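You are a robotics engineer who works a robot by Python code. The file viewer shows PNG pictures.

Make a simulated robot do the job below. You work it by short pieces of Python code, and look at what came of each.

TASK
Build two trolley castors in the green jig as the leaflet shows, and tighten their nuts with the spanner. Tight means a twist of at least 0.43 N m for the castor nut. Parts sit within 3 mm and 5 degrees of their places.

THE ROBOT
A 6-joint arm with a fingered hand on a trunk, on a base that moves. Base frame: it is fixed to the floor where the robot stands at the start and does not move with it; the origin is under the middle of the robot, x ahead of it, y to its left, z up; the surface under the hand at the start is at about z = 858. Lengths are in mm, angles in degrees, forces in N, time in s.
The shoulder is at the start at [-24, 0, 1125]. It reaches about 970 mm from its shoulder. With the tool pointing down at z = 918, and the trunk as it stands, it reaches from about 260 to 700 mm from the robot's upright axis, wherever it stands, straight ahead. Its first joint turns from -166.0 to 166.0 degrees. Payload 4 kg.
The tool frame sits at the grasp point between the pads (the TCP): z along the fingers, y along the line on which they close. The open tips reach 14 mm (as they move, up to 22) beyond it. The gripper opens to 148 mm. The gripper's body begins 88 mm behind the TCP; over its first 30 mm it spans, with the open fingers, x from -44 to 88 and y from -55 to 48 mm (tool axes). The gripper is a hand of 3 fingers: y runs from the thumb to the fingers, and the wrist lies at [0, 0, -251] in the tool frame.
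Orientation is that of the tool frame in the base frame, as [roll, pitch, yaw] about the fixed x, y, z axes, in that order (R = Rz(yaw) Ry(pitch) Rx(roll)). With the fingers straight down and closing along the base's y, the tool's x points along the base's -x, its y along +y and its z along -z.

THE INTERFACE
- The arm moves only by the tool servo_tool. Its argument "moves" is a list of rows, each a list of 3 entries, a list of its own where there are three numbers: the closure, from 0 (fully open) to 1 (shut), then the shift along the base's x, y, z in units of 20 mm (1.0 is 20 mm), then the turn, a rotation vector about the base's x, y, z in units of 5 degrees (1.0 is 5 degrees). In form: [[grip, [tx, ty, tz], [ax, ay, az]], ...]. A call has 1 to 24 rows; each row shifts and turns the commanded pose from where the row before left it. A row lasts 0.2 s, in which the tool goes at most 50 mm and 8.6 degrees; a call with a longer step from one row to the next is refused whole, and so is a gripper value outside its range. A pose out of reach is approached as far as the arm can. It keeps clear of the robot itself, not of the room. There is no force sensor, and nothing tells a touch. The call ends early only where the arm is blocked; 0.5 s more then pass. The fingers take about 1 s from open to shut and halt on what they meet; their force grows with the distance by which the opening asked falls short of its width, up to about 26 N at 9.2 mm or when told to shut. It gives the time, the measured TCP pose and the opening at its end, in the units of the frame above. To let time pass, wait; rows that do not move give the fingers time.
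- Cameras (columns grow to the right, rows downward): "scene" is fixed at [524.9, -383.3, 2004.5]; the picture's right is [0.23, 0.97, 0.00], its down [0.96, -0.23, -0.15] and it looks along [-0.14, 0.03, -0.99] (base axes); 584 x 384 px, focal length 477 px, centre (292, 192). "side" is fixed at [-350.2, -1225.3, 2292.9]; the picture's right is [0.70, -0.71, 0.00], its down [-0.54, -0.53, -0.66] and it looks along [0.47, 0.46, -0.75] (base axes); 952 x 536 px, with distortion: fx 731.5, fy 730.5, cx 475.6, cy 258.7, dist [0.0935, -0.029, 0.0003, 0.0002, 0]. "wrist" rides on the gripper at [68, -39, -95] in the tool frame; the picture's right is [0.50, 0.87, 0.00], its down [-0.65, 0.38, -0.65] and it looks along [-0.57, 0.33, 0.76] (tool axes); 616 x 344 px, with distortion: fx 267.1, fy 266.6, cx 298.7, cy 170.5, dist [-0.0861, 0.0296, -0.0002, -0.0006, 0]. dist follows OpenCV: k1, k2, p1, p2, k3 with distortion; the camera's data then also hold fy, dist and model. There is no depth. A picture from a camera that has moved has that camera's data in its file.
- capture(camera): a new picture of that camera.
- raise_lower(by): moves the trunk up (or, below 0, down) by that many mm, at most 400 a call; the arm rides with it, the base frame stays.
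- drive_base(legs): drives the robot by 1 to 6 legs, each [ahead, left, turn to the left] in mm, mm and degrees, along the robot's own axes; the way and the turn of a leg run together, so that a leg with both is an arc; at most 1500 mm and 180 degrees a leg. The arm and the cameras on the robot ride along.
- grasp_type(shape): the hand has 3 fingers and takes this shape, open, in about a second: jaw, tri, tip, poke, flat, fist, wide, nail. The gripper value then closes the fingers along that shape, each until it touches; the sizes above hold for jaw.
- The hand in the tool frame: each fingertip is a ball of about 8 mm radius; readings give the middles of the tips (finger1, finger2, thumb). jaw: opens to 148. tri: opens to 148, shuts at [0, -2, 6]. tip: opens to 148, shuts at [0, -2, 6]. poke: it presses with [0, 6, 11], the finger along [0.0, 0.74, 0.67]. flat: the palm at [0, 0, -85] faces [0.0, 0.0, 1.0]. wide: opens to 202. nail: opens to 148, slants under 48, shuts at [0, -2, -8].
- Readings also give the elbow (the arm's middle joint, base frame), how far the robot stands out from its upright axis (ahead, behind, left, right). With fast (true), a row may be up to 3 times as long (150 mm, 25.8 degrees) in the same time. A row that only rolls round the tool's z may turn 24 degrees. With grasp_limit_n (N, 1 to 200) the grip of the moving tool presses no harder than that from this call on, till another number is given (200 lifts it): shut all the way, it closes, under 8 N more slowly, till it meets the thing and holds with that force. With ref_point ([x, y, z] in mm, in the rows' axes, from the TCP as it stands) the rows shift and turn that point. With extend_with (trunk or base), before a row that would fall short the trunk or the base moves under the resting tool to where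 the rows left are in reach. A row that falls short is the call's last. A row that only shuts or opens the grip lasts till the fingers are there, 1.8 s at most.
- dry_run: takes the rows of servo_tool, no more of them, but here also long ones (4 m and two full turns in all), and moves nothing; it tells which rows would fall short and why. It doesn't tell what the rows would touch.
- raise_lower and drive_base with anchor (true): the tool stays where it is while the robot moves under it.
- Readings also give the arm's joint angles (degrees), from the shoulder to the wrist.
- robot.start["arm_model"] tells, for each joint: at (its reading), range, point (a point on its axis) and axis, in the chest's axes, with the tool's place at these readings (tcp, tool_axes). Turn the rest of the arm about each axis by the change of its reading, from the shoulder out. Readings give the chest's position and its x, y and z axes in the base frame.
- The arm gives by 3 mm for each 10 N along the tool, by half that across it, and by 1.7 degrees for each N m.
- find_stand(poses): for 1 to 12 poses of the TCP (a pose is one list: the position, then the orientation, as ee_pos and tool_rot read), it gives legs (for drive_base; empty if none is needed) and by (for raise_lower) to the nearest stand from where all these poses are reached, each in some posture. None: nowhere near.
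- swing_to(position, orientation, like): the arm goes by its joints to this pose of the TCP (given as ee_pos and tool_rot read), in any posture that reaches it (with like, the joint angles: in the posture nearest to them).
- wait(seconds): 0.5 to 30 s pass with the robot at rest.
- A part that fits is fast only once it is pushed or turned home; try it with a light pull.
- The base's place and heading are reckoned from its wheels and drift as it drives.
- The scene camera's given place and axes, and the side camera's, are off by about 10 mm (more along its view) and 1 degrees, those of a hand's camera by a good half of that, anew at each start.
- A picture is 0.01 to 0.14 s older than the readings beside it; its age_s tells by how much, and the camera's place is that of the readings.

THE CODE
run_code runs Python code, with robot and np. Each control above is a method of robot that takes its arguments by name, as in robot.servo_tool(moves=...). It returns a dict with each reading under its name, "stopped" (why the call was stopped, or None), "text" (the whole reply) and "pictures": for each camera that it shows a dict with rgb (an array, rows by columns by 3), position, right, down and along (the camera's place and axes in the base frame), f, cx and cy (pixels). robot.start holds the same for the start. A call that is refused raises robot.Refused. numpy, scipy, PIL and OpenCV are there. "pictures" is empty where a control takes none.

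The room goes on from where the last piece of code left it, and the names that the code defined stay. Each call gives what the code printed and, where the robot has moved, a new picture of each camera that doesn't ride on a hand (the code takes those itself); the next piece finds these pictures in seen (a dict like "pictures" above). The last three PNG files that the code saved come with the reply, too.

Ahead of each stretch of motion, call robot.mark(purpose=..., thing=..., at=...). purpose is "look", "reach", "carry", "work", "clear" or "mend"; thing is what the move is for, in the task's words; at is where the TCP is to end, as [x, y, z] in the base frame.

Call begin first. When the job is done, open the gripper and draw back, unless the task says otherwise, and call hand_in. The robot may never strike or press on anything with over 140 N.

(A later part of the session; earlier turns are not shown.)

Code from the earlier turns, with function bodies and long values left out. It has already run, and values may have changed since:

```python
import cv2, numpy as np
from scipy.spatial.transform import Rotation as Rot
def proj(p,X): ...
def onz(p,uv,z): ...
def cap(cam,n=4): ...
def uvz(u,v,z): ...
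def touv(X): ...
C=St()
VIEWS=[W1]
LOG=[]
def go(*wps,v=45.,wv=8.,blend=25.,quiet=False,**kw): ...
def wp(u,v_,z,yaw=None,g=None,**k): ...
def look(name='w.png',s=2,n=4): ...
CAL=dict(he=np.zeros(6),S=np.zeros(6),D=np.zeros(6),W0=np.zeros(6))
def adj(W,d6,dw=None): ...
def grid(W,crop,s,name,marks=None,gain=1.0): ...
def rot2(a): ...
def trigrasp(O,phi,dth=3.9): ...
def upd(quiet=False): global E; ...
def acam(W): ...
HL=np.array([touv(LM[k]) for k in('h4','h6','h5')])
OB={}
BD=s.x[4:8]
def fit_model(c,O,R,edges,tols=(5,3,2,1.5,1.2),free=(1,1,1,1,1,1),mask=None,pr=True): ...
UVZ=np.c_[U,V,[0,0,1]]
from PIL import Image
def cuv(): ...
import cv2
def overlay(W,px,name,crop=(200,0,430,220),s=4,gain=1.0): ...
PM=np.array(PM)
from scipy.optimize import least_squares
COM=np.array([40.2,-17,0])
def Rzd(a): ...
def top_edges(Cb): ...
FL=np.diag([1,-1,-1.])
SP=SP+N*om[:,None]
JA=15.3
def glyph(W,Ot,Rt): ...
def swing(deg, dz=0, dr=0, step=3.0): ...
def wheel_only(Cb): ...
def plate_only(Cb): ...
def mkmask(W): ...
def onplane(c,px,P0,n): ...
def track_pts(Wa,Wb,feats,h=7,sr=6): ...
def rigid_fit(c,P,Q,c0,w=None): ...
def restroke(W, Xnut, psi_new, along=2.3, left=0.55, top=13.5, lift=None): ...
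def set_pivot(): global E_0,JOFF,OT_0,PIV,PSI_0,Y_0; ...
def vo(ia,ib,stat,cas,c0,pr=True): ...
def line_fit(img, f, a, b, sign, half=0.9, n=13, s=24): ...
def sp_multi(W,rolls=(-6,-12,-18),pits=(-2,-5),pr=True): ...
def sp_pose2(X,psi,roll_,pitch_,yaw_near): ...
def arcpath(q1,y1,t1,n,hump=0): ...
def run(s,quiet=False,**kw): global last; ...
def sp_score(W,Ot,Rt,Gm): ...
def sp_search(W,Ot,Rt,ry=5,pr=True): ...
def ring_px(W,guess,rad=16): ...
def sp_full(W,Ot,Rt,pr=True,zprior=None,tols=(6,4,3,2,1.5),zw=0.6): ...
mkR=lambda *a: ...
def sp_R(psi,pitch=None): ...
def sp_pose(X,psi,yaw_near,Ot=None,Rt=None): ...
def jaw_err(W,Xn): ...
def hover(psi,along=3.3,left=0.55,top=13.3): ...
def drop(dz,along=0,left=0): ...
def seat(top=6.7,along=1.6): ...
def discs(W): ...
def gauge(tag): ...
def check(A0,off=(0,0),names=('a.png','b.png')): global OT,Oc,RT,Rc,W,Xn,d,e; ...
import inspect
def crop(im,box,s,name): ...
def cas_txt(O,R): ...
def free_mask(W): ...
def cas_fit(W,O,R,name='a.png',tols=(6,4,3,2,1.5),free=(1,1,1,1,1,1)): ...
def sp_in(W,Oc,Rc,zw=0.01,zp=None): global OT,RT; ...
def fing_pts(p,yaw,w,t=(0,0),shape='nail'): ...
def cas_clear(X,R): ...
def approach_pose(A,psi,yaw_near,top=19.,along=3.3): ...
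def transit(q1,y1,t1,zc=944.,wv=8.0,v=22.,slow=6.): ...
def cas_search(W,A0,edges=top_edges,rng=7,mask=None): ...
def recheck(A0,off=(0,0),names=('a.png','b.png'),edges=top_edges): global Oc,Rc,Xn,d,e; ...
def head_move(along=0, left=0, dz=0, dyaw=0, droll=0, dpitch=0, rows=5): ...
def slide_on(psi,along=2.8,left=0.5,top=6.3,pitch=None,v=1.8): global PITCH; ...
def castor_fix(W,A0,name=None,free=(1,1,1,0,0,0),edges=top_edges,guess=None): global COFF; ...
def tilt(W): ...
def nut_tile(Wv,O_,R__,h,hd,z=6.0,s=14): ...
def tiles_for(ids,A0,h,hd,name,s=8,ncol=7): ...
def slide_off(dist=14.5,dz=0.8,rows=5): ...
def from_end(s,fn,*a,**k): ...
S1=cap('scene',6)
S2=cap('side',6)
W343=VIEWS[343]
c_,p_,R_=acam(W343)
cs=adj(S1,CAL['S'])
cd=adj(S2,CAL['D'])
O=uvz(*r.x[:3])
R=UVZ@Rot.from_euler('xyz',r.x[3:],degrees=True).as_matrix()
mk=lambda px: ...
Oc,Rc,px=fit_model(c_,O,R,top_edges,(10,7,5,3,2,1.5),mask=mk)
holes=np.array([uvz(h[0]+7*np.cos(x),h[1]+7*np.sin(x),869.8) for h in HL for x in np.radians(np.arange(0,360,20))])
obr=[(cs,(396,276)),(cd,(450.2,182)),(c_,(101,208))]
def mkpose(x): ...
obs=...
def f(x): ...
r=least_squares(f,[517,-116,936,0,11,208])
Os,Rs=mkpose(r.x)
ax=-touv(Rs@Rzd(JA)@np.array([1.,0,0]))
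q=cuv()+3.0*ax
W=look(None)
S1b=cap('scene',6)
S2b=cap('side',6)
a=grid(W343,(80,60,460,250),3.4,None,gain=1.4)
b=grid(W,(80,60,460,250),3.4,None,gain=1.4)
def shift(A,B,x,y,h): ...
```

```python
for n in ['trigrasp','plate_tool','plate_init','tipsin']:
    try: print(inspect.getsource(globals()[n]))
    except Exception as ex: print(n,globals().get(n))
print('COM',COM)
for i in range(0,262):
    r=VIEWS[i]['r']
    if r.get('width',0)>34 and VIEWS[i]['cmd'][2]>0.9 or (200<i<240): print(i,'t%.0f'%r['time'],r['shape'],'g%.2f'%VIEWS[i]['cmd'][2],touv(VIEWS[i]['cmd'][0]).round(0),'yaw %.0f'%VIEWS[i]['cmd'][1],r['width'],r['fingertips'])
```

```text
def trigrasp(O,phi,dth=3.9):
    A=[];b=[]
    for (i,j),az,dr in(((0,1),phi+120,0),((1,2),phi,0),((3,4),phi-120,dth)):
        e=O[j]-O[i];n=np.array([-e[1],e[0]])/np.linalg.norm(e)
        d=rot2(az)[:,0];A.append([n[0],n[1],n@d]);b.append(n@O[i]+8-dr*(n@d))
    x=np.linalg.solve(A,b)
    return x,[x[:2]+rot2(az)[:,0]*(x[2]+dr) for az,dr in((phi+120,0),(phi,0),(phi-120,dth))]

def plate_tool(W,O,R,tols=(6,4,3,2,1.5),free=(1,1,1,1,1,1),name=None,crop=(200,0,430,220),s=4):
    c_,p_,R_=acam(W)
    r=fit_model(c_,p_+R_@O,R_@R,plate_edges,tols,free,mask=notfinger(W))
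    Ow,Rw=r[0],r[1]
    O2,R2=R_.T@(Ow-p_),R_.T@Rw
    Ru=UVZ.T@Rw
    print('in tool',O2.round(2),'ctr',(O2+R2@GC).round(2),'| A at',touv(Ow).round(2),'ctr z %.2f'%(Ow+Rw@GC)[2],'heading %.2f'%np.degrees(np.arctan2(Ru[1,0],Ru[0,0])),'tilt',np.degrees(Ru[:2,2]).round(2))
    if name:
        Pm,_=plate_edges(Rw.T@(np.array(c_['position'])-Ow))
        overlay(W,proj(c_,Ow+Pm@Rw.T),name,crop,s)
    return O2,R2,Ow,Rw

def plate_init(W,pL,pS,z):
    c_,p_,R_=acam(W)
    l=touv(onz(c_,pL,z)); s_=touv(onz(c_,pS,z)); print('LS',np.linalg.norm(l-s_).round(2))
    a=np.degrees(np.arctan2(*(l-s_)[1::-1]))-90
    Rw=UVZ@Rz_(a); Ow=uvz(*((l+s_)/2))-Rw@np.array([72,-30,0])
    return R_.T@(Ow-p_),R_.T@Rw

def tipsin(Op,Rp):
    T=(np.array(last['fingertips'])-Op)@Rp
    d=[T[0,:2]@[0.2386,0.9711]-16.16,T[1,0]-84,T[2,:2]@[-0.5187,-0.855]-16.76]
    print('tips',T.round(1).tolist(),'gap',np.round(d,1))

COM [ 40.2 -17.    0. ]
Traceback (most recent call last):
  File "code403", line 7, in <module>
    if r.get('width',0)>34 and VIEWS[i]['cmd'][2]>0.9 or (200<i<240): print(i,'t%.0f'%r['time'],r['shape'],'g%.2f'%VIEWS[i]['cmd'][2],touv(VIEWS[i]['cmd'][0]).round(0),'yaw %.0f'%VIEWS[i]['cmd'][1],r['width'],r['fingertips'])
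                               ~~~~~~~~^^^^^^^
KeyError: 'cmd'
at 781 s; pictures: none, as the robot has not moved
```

```python
for i,l in enumerate(LOG):
    r=l[3]
    if r['shape'] in('jaw','tri','tip') and 45<r['width']<95 and (r['time']<75 or 300<r['time']<470):
        print(i,'t%.0f'%r['time'],r['shape'],'g%.2f'%l[2],touv(l[0]).round(0),'yaw %.0f'%l[1],r['width'],r['fingertips'])
```

```text
1 t6 jaw g0.59 [ 715. -470. 1000.] yaw 108 64.4 [[32.8, 19.0, 6.4], [-33.1, 18.8, 6.0], [-0.4, -43.3, 6.2]]
3 t9 jaw g0.47 [ 742. -476.  895.] yaw 120 77.9 [[41.2, 22.5, 6.7], [-40.2, 22.0, 5.7], [-0.2, -46.3, 5.5]]
4 t10 jaw g0.47 [ 741. -475.  877.] yaw 120 77.9 [[41.2, 22.5, 6.7], [-40.2, 22.0, 5.7], [-0.2, -46.3, 5.5]]
5 t11 jaw g1.00 [ 741. -475.  877.] yaw 120 49.5 [[23.9, 15.8, 4.3], [-24.6, 15.2, 4.1], [0.1, -29.4, 3.9]]
6 t13 jaw g0.49 [ 741. -475.  877.] yaw 120 76.8 [[40.7, 23.0, 5.9], [-39.1, 23.0, 6.1], [0.0, -46.3, 5.9]]
7 t13 jaw g0.49 [ 738. -474.  872.] yaw 119 76.6 [[39.2, 23.4, 6.2], [-39.1, 23.0, 6.1], [0.0, -46.3, 5.9]]
8 t15 jaw g1.00 [ 738. -474.  872.] yaw 119 54.3 [[29.0, 17.3, 4.5], [-29.1, 16.6, 5.4], [0.0, -33.5, 4.2]]
9 t16 jaw g1.00 [ 738. -475.  899.] yaw 119 53.1 [[29.0, 17.3, 4.5], [-28.3, 16.9, 4.9], [0.4, -34.3, 5.8]]
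42 t69 jaw g0.50 [404. 102. 913.] yaw 137 68.6 [[35.1, 20.6, 5.9], [-34.8, 18.8, 5.4], [-0.1, -43.7, 6.2]]
43 t70 jaw g0.50 [406. 100. 881.] yaw 137 73.5 [[38.6, 22.7, 5.2], [-37.2, 22.8, 5.8], [0.3, -44.9, 5.4]]
44 t71 jaw g0.65 [406. 100. 881.] yaw 137 53.0 [[28.6, 16.4, 5.1], [-29.6, 16.7, 5.1], [-0.2, -34.0, 5.3]]
45 t72 jaw g0.65 [406. 100. 901.] yaw 137 53.1 [[29.5, 16.4, 6.4], [-28.3, 16.1, 6.0], [0.2, -33.8, 4.7]]
46 t75 jaw g0.65 [ 456. -142.  962.] yaw 170 53.1 [[28.8, 15.8, 4.2], [-28.3, 16.1, 6.0], [0.0, -34.8, 5.6]]
184 t303 jaw g0.66 [ 539. -175.  920.] yaw 67 50.2 [[28.0, 15.7, 5.2], [-27.9, 15.6, 6.0], [0.2, -33.3, 5.6]]
185 t306 jaw g0.66 [ 478. -506.  918.] yaw 3 51.5 [[28.0, 15.7, 5.2], [-29.4, 17.4, 5.6], [-0.8, -33.6, 6.2]]
186 t308 jaw g0.66 [ 477. -506.  881.] yaw 3 51.5 [[28.0, 15.7, 5.2], [-29.4, 17.4, 5.6], [-0.8, -33.6, 6.2]]
187 t313 jaw g0.66 [ 421. -549.  882.] yaw 3 49.5 [[34.2, 17.8, 5.5], [-19.2, 10.5, 1.9], [0.1, -32.4, 5.8]]
188 t318 jaw g0.66 [ 364. -593.  882.] yaw 3 51.3 [[28.7, 18.0, 5.2], [-29.3, 17.0, 6.3], [-0.6, -33.0, 5.9]]
190 t321 jaw g0.65 [ 436. -544.  927.] yaw -37 50.5 [[29.3, 17.2, 6.2], [-29.0, 16.6, 6.6], [-0.1, -33.0, 5.9]]
191 t323 jaw g0.65 [ 436. -542.  896.] yaw -37 50.6 [[29.3, 17.2, 6.2], [-29.0, 16.6, 6.6], [-0.1, -33.0, 5.9]]
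194 t327 jaw g0.65 [ 446. -519.  896.] yaw -37 51.6 [[29.6, 17.0, 6.0], [-30.1, 16.6, 6.1], [-0.6, -33.8, 6.0]]
195 t328 jaw g0.65 [ 447. -520.  882.] yaw -37 50.7 [[29.6, 17.0, 6.0], [-30.1, 16.6, 6.1], [-0.6, -33.8, 6.0]]
202 t340 jaw g0.67 [ 539. -320.  920.] yaw 88 48.3 [[26.8, 15.8, 6.0], [-26.7, 15.5, 6.0], [0.3, -33.3, 6.7]]
203 t342 jaw g0.67 [ 539. -320.  955.] yaw 88 48.7 [[28.2, 16.4, 5.6], [-28.0, 15.7, 6.4], [0.3, -33.3, 6.7]]
204 t345 jaw g0.54 [ 722. -625.  910.] yaw 120 67.5 [[36.3, 21.0, 5.6], [-36.2, 21.3, 5.7], [1.0, -41.8, 5.6]]
205 t347 jaw g0.54 [ 725. -627.  890.] yaw 120 67.5 [[36.3, 21.0, 5.6], [-36.2, 21.3, 5.7], [1.0, -41.8, 5.6]]
206 t349 jaw g0.58 [ 725. -627.  884.] yaw 121 60.0 [[32.8, 18.2, 5.8], [-32.8, 18.9, 5.0], [-0.7, -39.2, 5.6]]
207 t350 jaw g0.69 [ 725. -627.  884.] yaw 121 50.6 [[25.9, 21.5, 5.6], [-22.0, 12.5, 3.1], [0.5, -34.3, 6.3]]
208 t352 jaw g0.69 [ 725. -627.  891.] yaw 121 51.3 [[29.2, 16.7, 5.9], [-20.7, 12.8, 4.0], [0.0, -36.3, 6.2]]
209 t354 jaw g0.69 [ 730. -630.  882.] yaw 119 49.0 [[29.0, 18.2, 6.2], [-26.4, 16.3, 5.6], [0.1, -32.2, 5.0]]
210 t355 jaw g0.62 [ 730. -630.  882.] yaw 119 56.2 [[29.6, 16.9, 5.8], [-31.3, 18.5, 5.4], [-0.5, -35.3, 6.1]]
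211 t355 jaw g0.55 [ 730. -630.  882.] yaw 119 66.5 [[34.8, 20.1, 5.8], [-35.0, 20.5, 5.9], [-0.2, -41.2, 5.4]]
212 t356 jaw g0.50 [ 730. -630.  882.] yaw 119 73.3 [[39.0, 22.2, 4.4], [-37.2, 21.7, 5.4], [-0.2, -45.3, 5.1]]
213 t359 jaw g0.45 [ 734. -610.  884.] yaw 119 81.2 [[40.7, 24.3, 4.4], [-41.8, 24.5, 6.0], [-0.2, -49.3, 7.0]]
214 t361 jaw g0.54 [ 703. -605.  897.] yaw 167 67.7 [[35.9, 20.8, 6.2], [-36.4, 20.4, 6.5], [-0.1, -42.2, 5.3]]
215 t363 jaw g0.57 [ 701. -605.  886.] yaw 167 64.4 [[34.0, 19.8, 6.4], [-33.9, 20.3, 5.9], [0.5, -39.3, 6.4]]
216 t364 jaw g0.57 [ 701. -604.  885.] yaw 167 64.4 [[34.0, 19.8, 6.4], [-33.9, 20.3, 5.9], [0.5, -39.3, 6.4]]
217 t366 jaw g0.69 [ 701. -604.  885.] yaw 167 52.9 [[29.9, 18.5, 5.9], [-29.0, 16.2, 6.3], [-0.3, -34.8, 6.0]]
218 t368 jaw g0.69 [ 704. -603.  892.] yaw 167 53.7 [[30.0, 17.1, 5.8], [-28.3, 17.0, 6.2], [0.2, -34.7, 6.2]]
219 t374 jaw g0.69 [ 514. -315.  951.] yaw 117 53.2 [[30.0, 17.1, 5.8], [-27.2, 15.7, 6.0], [0.2, -34.7, 6.2]]
220 t375 jaw g0.69 [ 514. -314.  947.] yaw 117 53.3 [[29.7, 15.6, 6.3], [-27.2, 15.7, 6.0], [0.2, -34.7, 6.2]]
221 t377 jaw g0.69 [ 516. -314.  946.] yaw 118 53.3 [[29.7, 15.6, 6.3], [-27.6, 16.1, 6.1], [0.2, -34.7, 6.2]]
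222 t378 jaw g0.69 [ 516. -314.  939.] yaw 118 53.3 [[30.5, 17.4, 5.0], [-27.6, 16.1, 6.1], [0.2, -34.7, 6.2]]
223 t379 jaw g0.69 [ 515. -313.  929.] yaw 118 53.5 [[30.3, 15.2, 6.7], [-27.6, 16.1, 6.1], [0.2, -34.7, 6.2]]
224 t381 jaw g0.57 [ 515. -313.  929.] yaw 118 63.2 [[34.8, 18.9, 5.8], [-34.3, 19.6, 5.2], [-0.7, -40.6, 6.3]]
225 t384 jaw g0.54 [722. 170. 899.] yaw 117 67.1 [[35.0, 20.4, 5.8], [-36.0, 21.3, 6.1], [0.3, -42.8, 6.0]]
226 t386 jaw g0.57 [724. 172. 884.] yaw 116 63.6 [[34.3, 19.3, 6.4], [-33.6, 19.7, 5.9], [-0.5, -39.4, 5.4]]
227 t387 jaw g0.57 [724. 172. 885.] yaw 116 64.3 [[34.3, 19.3, 6.4], [-33.6, 19.7, 5.9], [-0.5, -39.4, 5.4]]
228 t388 jaw g0.69 [724. 172. 885.] yaw 116 52.4 [[29.7, 17.5, 6.1], [-29.9, 15.9, 7.0], [0.0, -34.8, 6.3]]
229 t390 jaw g0.69 [724. 172. 894.] yaw 116 52.1 [[29.7, 17.5, 6.1], [-27.8, 15.3, 6.6], [0.4, -33.6, 6.3]]
230 t395 jaw g0.69 [ 514. -164.  948.] yaw 117 52.1 [[29.7, 17.5, 6.1], [-27.8, 15.3, 6.6], [0.0, -34.8, 6.2]]
231 t396 jaw g0.69 [ 515. -162.  945.] yaw 117 52.1 [[29.7, 17.5, 6.1], [-29.3, 14.9, 5.5], [0.0, -34.8, 6.2]]
232 t397 jaw g0.69 [ 515. -162.  944.] yaw 118 52.1 [[29.7, 17.5, 6.1], [-29.3, 14.9, 5.5], [0.0, -34.8, 6.2]]
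233 t398 jaw g0.69 [ 515. -162.  938.] yaw 118 52.1 [[29.7, 17.5, 6.1], [-28.0, 15.8, 6.4], [0.0, -34.8, 6.2]]
234 t400 jaw g0.69 [ 515. -162.  929.] yaw 118 52.5 [[29.7, 17.5, 6.1], [-28.4, 16.2, 4.3], [0.0, -34.8, 6.2]]
235 t401 jaw g0.57 [ 515. -162.  929.] yaw 118 63.2 [[34.6, 19.7, 6.0], [-33.3, 19.0, 4.4], [-0.3, -38.8, 4.9]]
236 t402 jaw g0.55 [ 515. -162.  962.] yaw 118 65.2 [[35.3, 20.1, 6.6], [-34.8, 20.0, 6.1], [0.0, -40.8, 5.4]]
at 781 s; pictures: none, as the robot has not moved
```

```python
print(BD)
grid(VIEWS[322],(440,40,616,200),7,'a.png',gain=1.3); grid(VIEWS[319],(380,170,470,280),9,'b.png',gain=1.3)
for phi in (-21,-26,-30,-34):
    x,tp=trigrasp(PM,phi); print(phi,x.round(1),np.round(tp,1).tolist())
```

```text
[26.27193079 11.37360156 12.24342776 41.31623649]
-21 [ 59.6 -22.7  34.7] [[54.2, 11.6], [92.0, -35.1], [29.7, -47.0]]
-26 [ 60.5 -24.3  35. ] [[58.1, 10.6], [92.0, -39.7], [28.3, -46.1]]
-30 [ 61.2 -25.7  35.5] [[61.2, 9.8], [92.0, -43.4], [27.1, -45.4]]
-34 [ 62.  -27.1  36.2] [[64.5, 9.0], [92.0, -47.3], [25.9, -44.7]]
at 781 s; pictures: a.png, b.png
```

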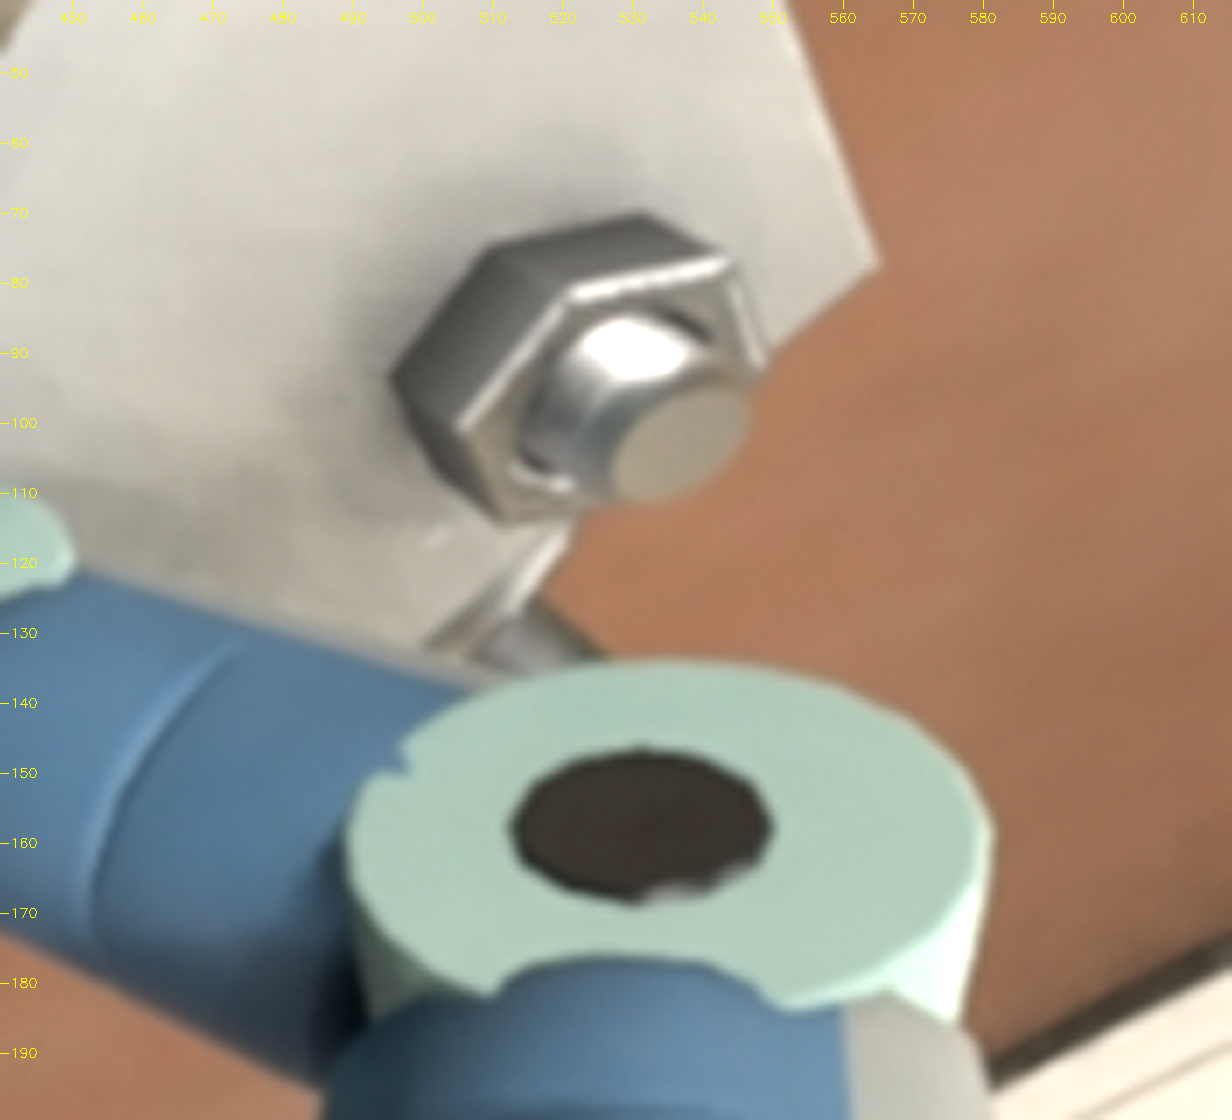

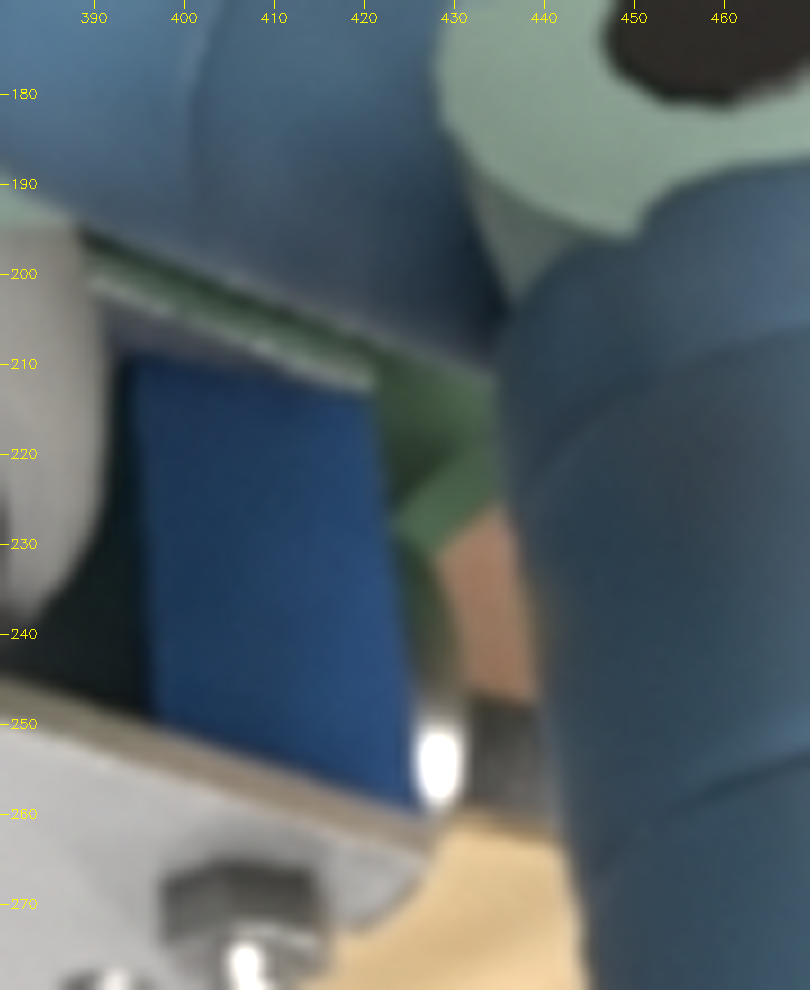

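```python
c_,p_,R_=acam(W)
Oc,Rc,px=fit_model(c_,Oc,Rc,top_edges,(6,4,3,2,1.5),mask=lambda px:(px[:,1]<150)&~((px[:,1]>98)&(px[:,0]<428))); cas_txt(Oc,Rc)
def trigrasp2(phi,dth=3.9):
    # finger 2 on the left edge, thumb on the rear edge, finger 1 on the slanting edge
    A=[];b=[]
    for (i,j),az,dr in(((0,1),phi+120,0),((1,2),phi,dth),((3,4),phi-120,0)):
        e_=PM[j]-PM[i];n=np.array([-e_[1],e_[0]])/np.linalg.norm(e_)
        d_=rot2(az)[:,0];A.append([n[0],n[1],n@d_]);b.append(n@PM[i]+8-dr*(n@d_))
    x=np.linalg.solve(A,b); return x,[x[:2]+rot2(az)[:,0]*(x[2]+dr) for az,dr in((phi+120,0),(phi,dth),(phi-120,0))]
PHI=-27.; gx,gt=trigrasp2(PHI); print(gx,np.round(gt,1))
hd=Rot.from_matrix(UVZ.T@Rc).as_euler('xyz',degrees=True)[2]
Gw=touv(Oc)[:2]+rot2(hd)@gx[:2]; yw=hd+PHI-101.75+360; print(Gw,yw)
q0=cuv(); side=np.array([-0.45,0.89,0])
robot.mark(purpose='mend',thing='left castor, back into the jig',at=list(uvz(*Gw,975)))
go(wp(*(q0+4.5*side+[0,0,1.5]),C.yaw,1.0,v=2.5,b=2),wp(*(q0+5*side+[0,0,10]),C.yaw,1.0,v=4,b=0),quiet=True)
W=look('w.png'); upd(); S1b=cap('scene',4); S2b=cap('side',4)
print('ring scene',shift(S1,S1b,396,276,7),'side',shift(S2,S2b,450,182,6),'castor scene',shift(S1,S1b,316,226,8),'side',shift(S2,S2b,444,248,8))
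```

```text
res 0.15 72 / 205
top [ 514.23 -118.45  928.2 ] rpy [  0.89  -0.   -51.11] feet [[514.8, -118.0, 877.8], [547.6, -184.0, 877.6], [525.8, -201.6, 877.1]]
[ 56.14932268 -24.73961013  36.33615579] [[ 54.2  11.5]
 [ 92.  -43. ]
 [ 25.7 -44.5]]
[ 530.22986676 -177.68930175] 180.13971987337635
view 345
true [543.95 -87.1  946.01] E [-2.16  1.43 -1.12] cam-ee [ 0.8  0.3 -1.2] rot [-0.4   0.2   0.02]
ring scene (np.float64(5.375), np.float64(-1.625), 0.76) side (np.float64(-2.875), np.float64(-3.625), 0.97) castor scene (np.float64(0.375), np.float64(-0.125), 0.86) side (np.float64(0.0), np.float64(0.0), 1.0)
at 782 s; pictures: scene, side, w.png
```

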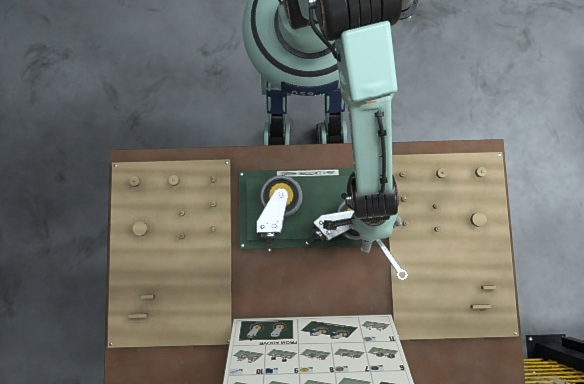

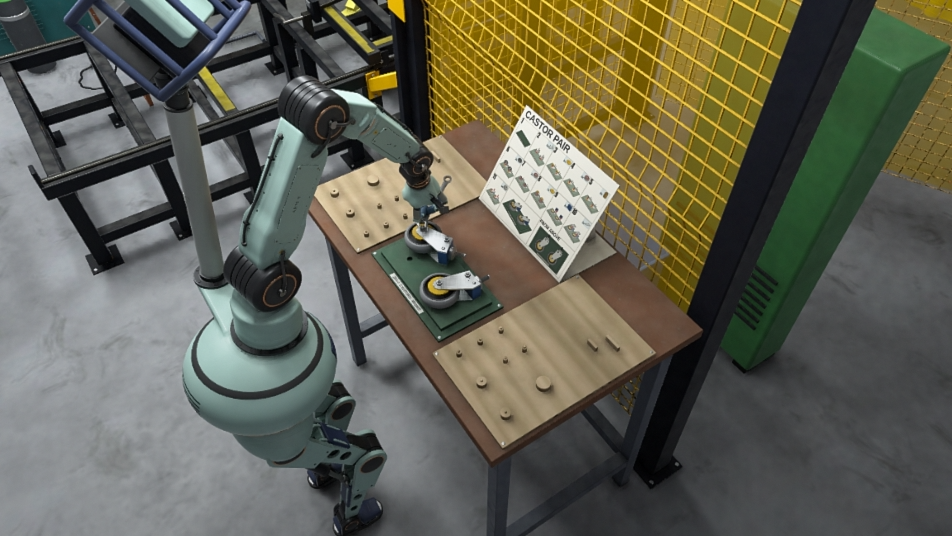

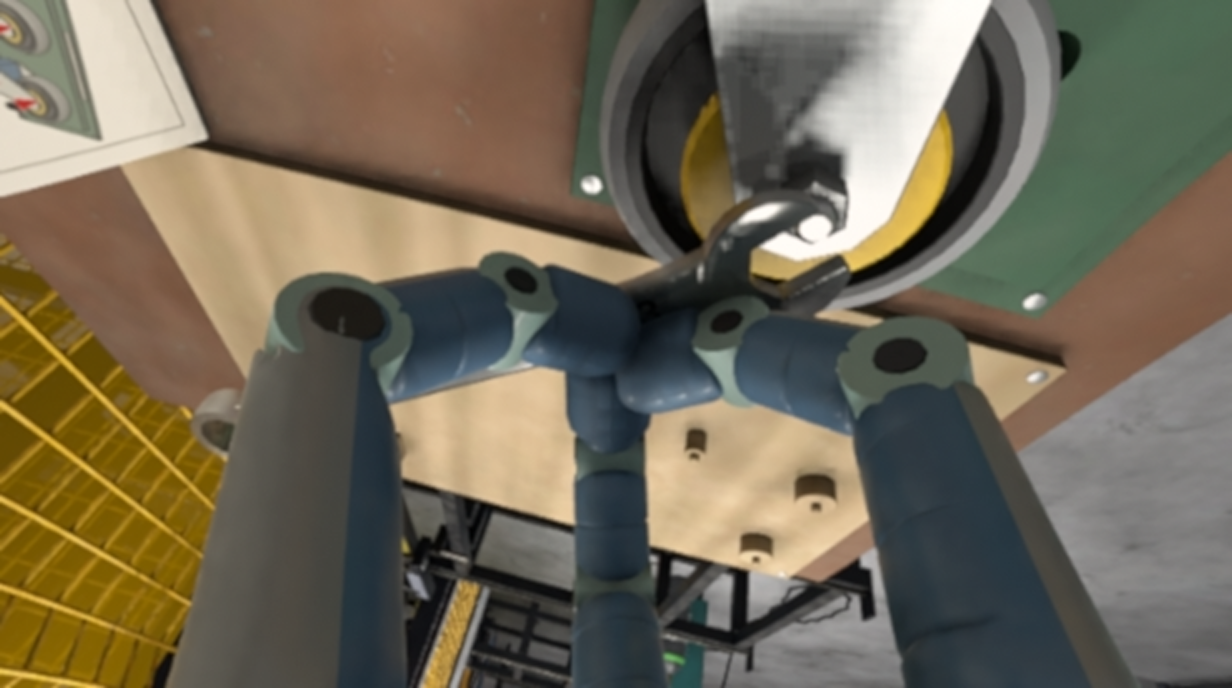

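```python
c_,p_,R_=acam(W); cs=adj(S1b,CAL['S']); cd=adj(S2b,CAL['D'])
grid(W,(320,80,440,165),10,'a.png',gain=2.0); grid(cs,(370,235,420,295),12,'b.png'); grid(cd,(405,165,465,240),11,'c.png')
print(W['r']['fingertips'],W['r']['width'])
```

```text
[[-3.8, 5.6, -10.8], [-8.7, 0.1, -7.7], [0.4, -8.2, -10.1]] 0.0
at 782 s; pictures: a.png, b.png, c.png
```

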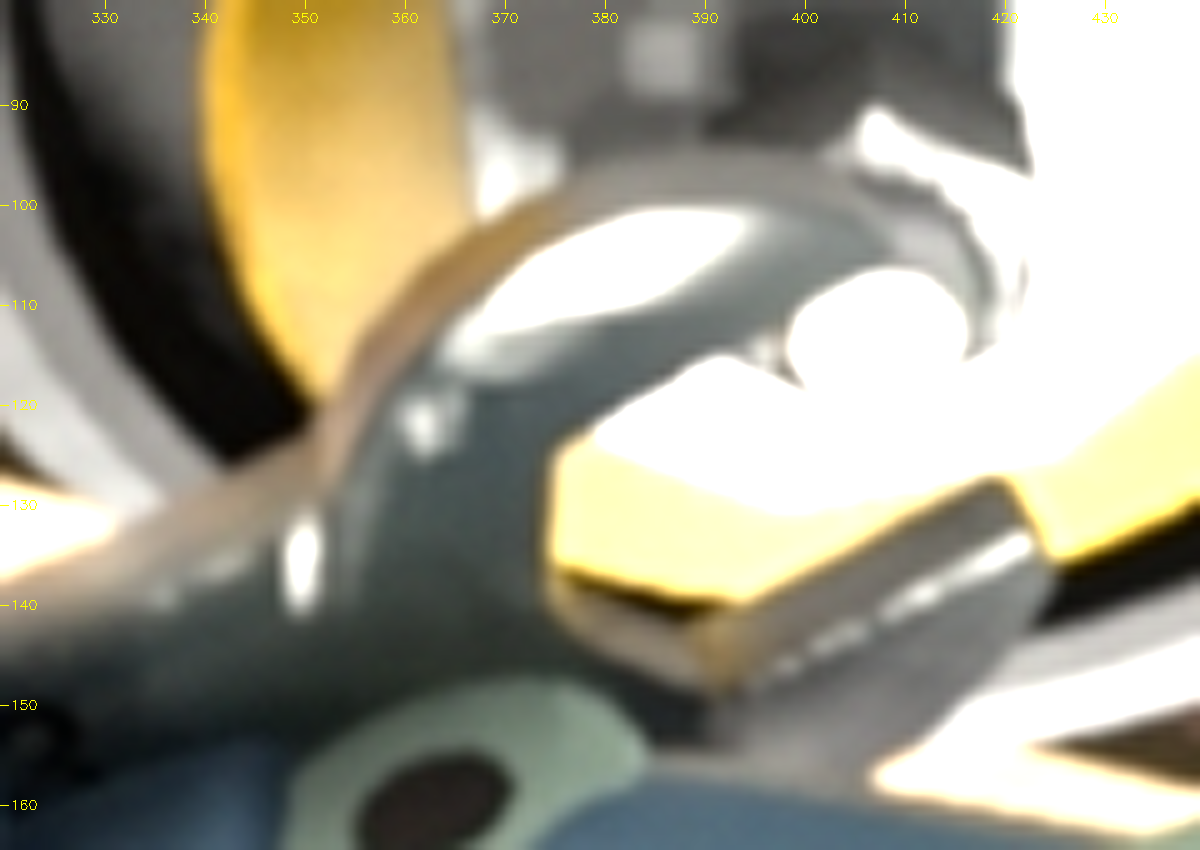

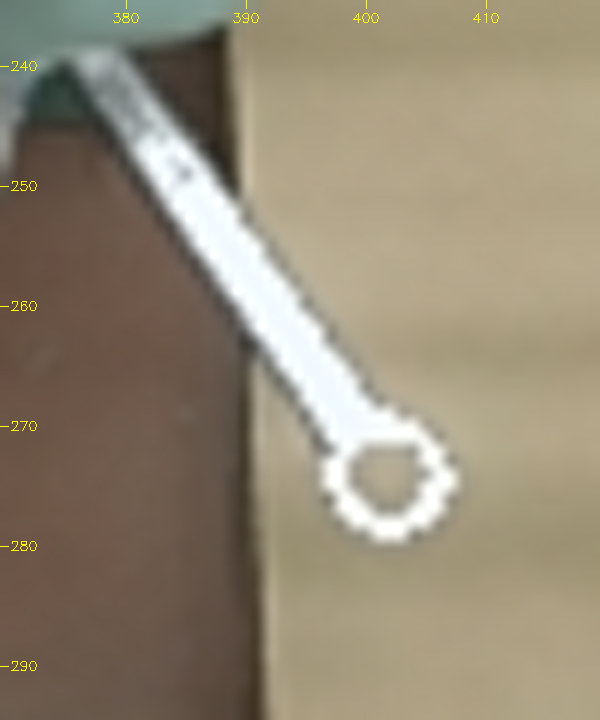

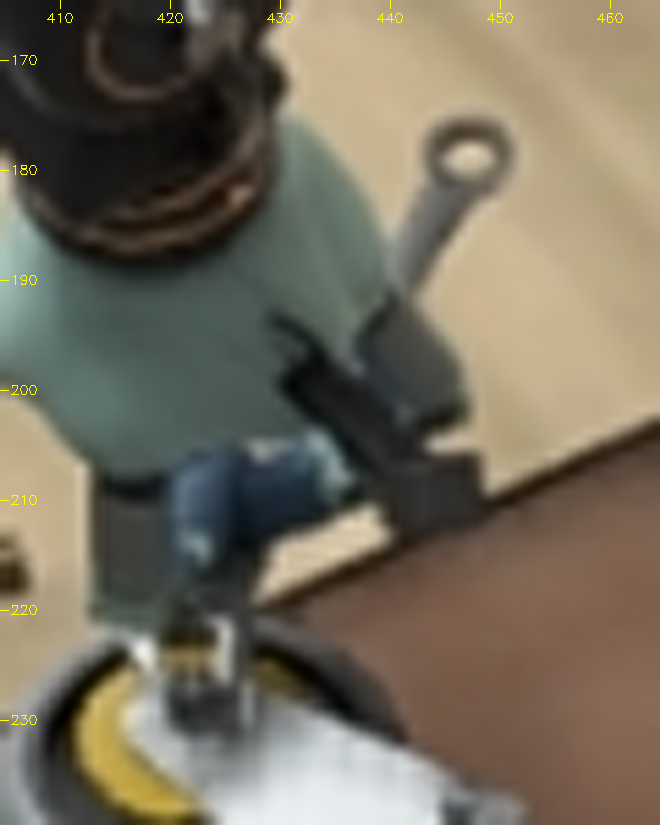

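```python
obs=[(c_,[-5.6,6.45,0],(375,124.5),1),(c_,[-1.9,-7.3,0],(392,149.5),1),(c_,[11.3,-3.6,0],(422.5,133.5),1),(c_,[11.3,-3.6,-4.7],(419,127),.7),(c_,[-1.9,-7.3,-4.7],(392.5,139.5),.7),(c_,[7.2,9.9,0],(408,106),.5),(c_,[-150,.2,4.3],(108,214),.5),(cs,[-150,.2,4.3],(402,274.3),2),(cd,[-150,.2,4.3],(447.1,178.3),2)]
def f(x):
    O,R=mkpose(x); return np.concatenate([(proj(c,O+R@np.array(p,float))-np.array(q))*w_ for c,p,q,w_ in obs])
r=least_squares(f,[517,-110,944,0,11,210]); print(r.x.round(1),r.fun.round(1)); Os,Rs=mkpose(r.x)
OT,RT=R_.T@(Os-p_),R_.T@Rs
print('in castor',(Rc.T@(Os-Oc)).round(1),'nut in jaws',((Rs@Rzd(JA)).T@(Oc+Rc@[0,0,6.3]-Os)).round(1),'ring',touv(Os+Rs@[-150,0,4.3]).round(1))
for t_ in W['r']['fingertips']: print('tip in spanner frame',(Rs.T@(p_+R_@np.array(t_)-Os)).round(1))
print('tool',OT.round(1),Rot.from_matrix(FL@RT).as_euler('xyz',degrees=True).round(1))
print({k:v for k,v in OB.items() if 'tray' in k.lower() or 'jig' in k.lower() or 'leaf' in k.lower()})
for px in ((389,238),(392,295),(395,345),(232,345),(380,246),(241,249),(398,316),(234,320)): print(px,touv(onz(cs,px,852)).round(0))
```

```text
[ 517.  -110.9  943.9   -2.6   11.1  210.5] [ 0.8 -0.2 -0.8 -0.5  0.9 -0.6  0.6 -0.3 -2.6  2.   0.3  0.4  2.2  1.3
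 -1.3  0.7  1.2 -0.7]
in castor [-4.1  7.1 15.6] nut in jaws [ 9.2  3.2 -7.7] ring [643.2 -36.8 977. ]
tip in spanner frame [-34.3 -13.5   5.7]
tip in spanner frame [-41.6 -12.1   2.8]
tip in spanner frame [-39.4  -0.    5.3]
tool [31.7 16.1 -6. ] [ -0.7  -1.8 -37.8]
{}
(389, 238) [560. -34. 852.]
(392, 295) [695. -34. 852.]
(395, 345) [809. -34. 852.]
(232, 345) [ 800. -414.  852.]
(380, 246) [579. -57. 852.]
(241, 249) [ 577. -391.  852.]
(398, 316) [744. -23. 852.]
(234, 320) [ 743. -409.  852.]
at 782 s; pictures: none, as the robot has not moved
```

```python
obs2=[(cs,(389.6,157.6)),(acam(VIEWS[345])[0],(518,188.5)),(acam(VIEWS[343])[0],(516,197.5))]
r=least_squares(lambda X:np.concatenate([proj(c,uvz(*X))-np.array(q) for c,q in obs2]),[385,-25,858]); print('tray screw',r.x.round(1),r.fun.round(1))
PITCH=0.0
q1,y1,t1=sp_pose([588,2,858+4.7+7],211.,C.yaw); PITCH=6.0; print(q1,y1,t1)
q0=cuv(); ax=-touv(Rs@Rzd(JA)@np.array([1.,0,0])); q1=q1-np.array([-1.5,1,-1])
robot.mark(purpose='mend',thing='spanner, lay it down on the left tray',at=list(uvz(*(q1-[0,0,7]))))
tm=C.t*0.5+t1*0.5
go(wp(*(q0+12*ax+[0,0,1]),C.yaw,1.0,v=4,b=5),wp(*(q0+[42,58,4]),C.yaw,1.0,v=14,b=25,t=tm),wp(*(q1+[0,0,25]),y1,1.0,v=16,t=t1,b=15),wp(*q1,y1,1.0,v=7,t=t1),wv=2.5)
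W=look('w.png'); upd()
```

```text
tray screw [362.4 -24.2 855.5] [-0.6 -0.5  0.9 -0.2 -1.1  0.2]
[614.62307084  25.71762776 864.68722741] 237.01930717142847 [ 0.33817417 -1.90315605]
t786.0 uvz [615.4  24.9 863.9] err [-0.7  0.2 -1.8] yaw 237.0 rerr [-0.11 -0.01 -0.03] w 0.0 J6 -130.2 tips [[-3.4, 5.1, -9.8], [-8.7, 0.1, -7.7], [0.3, -7.8, -8.5]]
view 346
true [616.    25.64 862.9 ] E [-0.12  0.92 -2.79] cam-ee [ 1.2  1.4 -2. ] rot [-0.32  0.08 -0.01]
at 786 s; pictures: scene, side, w.png
```

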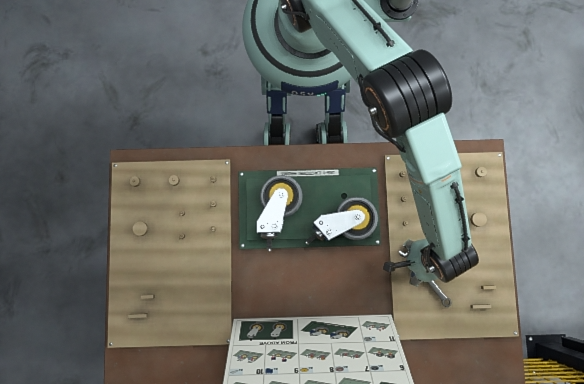

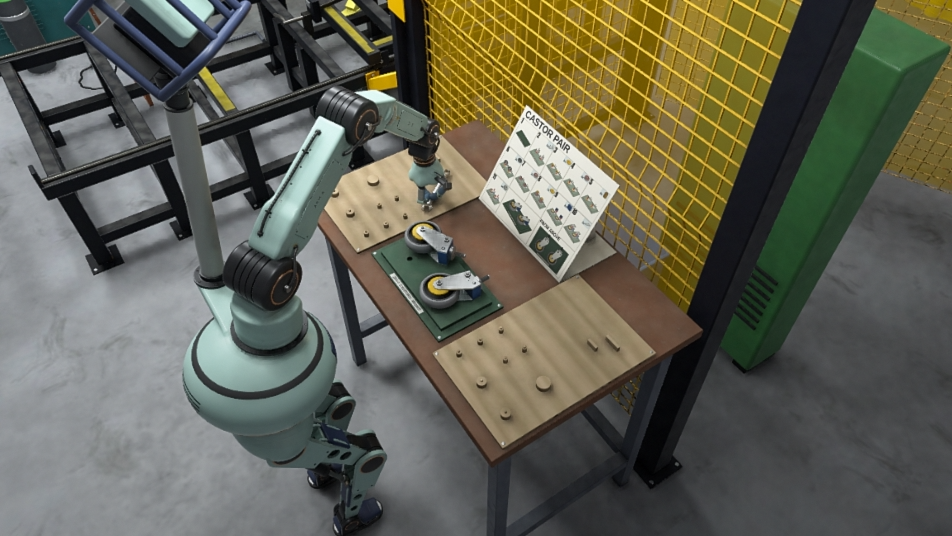

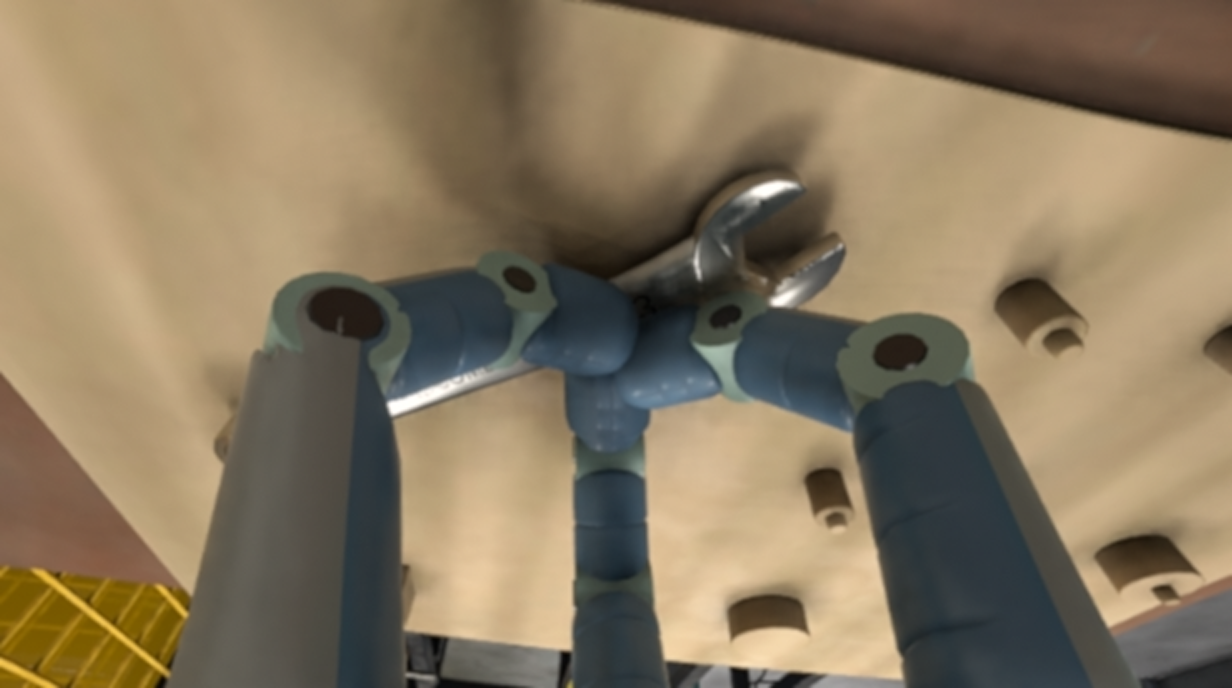

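```python
q=cuv()+[0,0,-6.0]
go(wp(*q,C.yaw,1.0,v=2.2),quiet=True); upd()
robot.mark(purpose='clear',thing='spanner, let go on the left tray',at=list(uvz(*(q+[0,0,25]))))
go(wp(*(q+[0,0,0.5]),C.yaw,0.93,v=0.25,b=0),wp(*(q+[0,0,4]),C.yaw,0.82,v=1.5,b=0),wp(*(q+[0,0,25]),C.yaw,0.7,v=8))
W=look('w.png'); upd()
```

```text
true [615.04  25.62 859.29] E [-1.08  0.9  -0.4 ] cam-ee [-1.   0.7 -1.2] rot [-0.32 -0.03  0.04]
t789.3 uvz [614.1  24.6 884.3] err [-2.1 -0.2 -0.4] yaw 237.0 rerr [-0.34 -0.03 -0.14] w 46.3 J6 -130.3 tips [[26.1, 14.4, -8.7], [-26.1, 14.7, -8.1], [-0.1, -34.7, -9.0]]
view 347
true [613.86  24.65 884.03] E [-2.26 -0.06 -0.65] cam-ee [-0.4  0.2 -0.5] rot [-0.33 -0.02 -0.04]
at 790 s; pictures: scene, side, w.png
```

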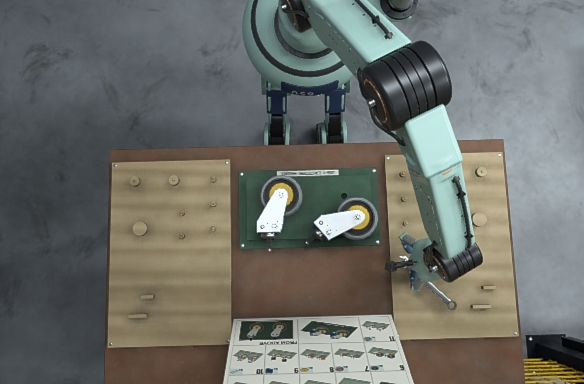

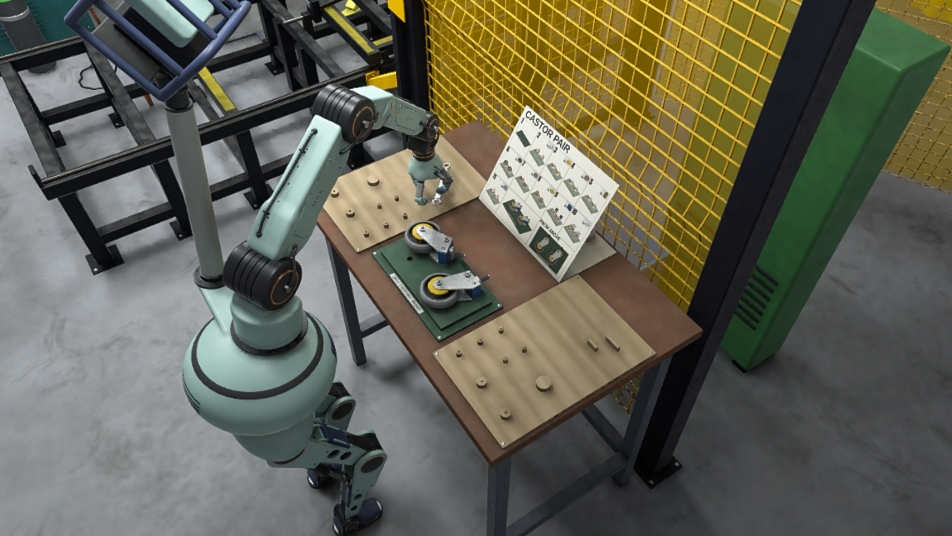

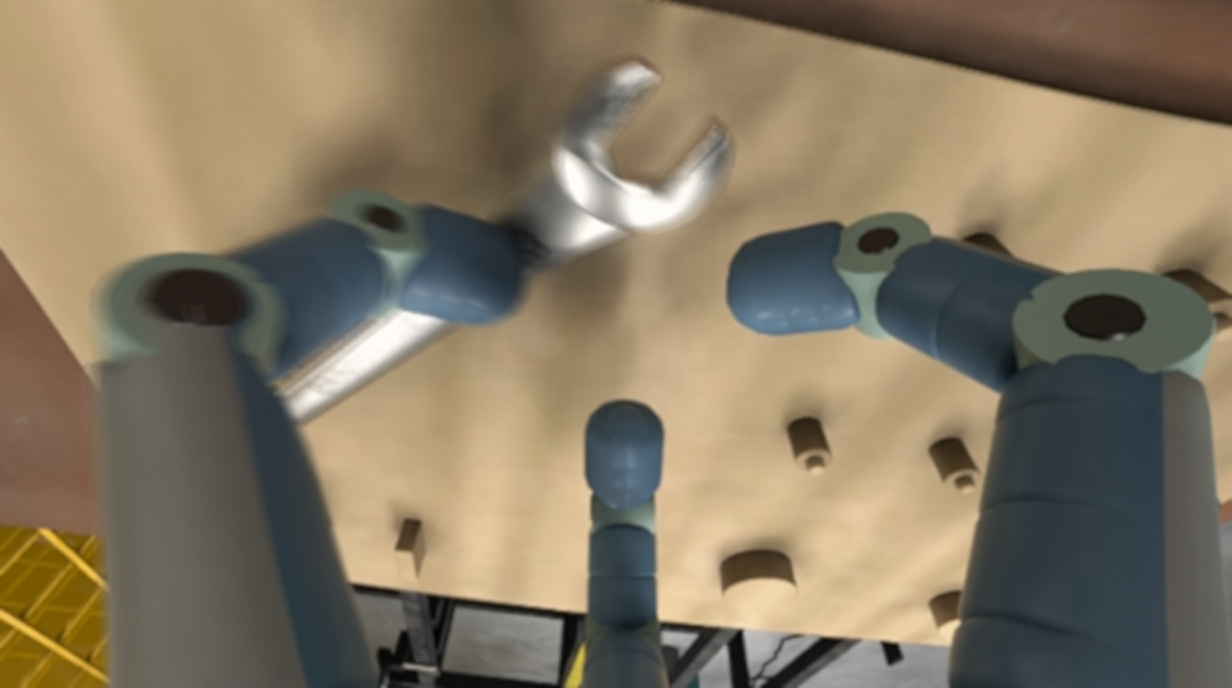

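```python
last=robot.wait(seconds=0.5)
W=look('w.png'); upd(); S1b=cap('scene',4); S2b=cap('side',4)
grid(S1b,(380,225,480,320),10,'a.png'); grid(S2b,(395,145,475,220),13,'b.png'); print(last['fingertips'])
```

```text
view 348
true [613.92  24.66 883.93] E [-2.21 -0.06 -0.75] cam-ee [-0.5  0.2 -0.1] rot [-0.33 -0.03 -0.04]
[[26.1, 14.4, -8.7], [-26.1, 14.7, -8.1], [-0.8, -29.3, -6.6]]
at 791 s; pictures: scene, side, w.png, a.png, b.png
```

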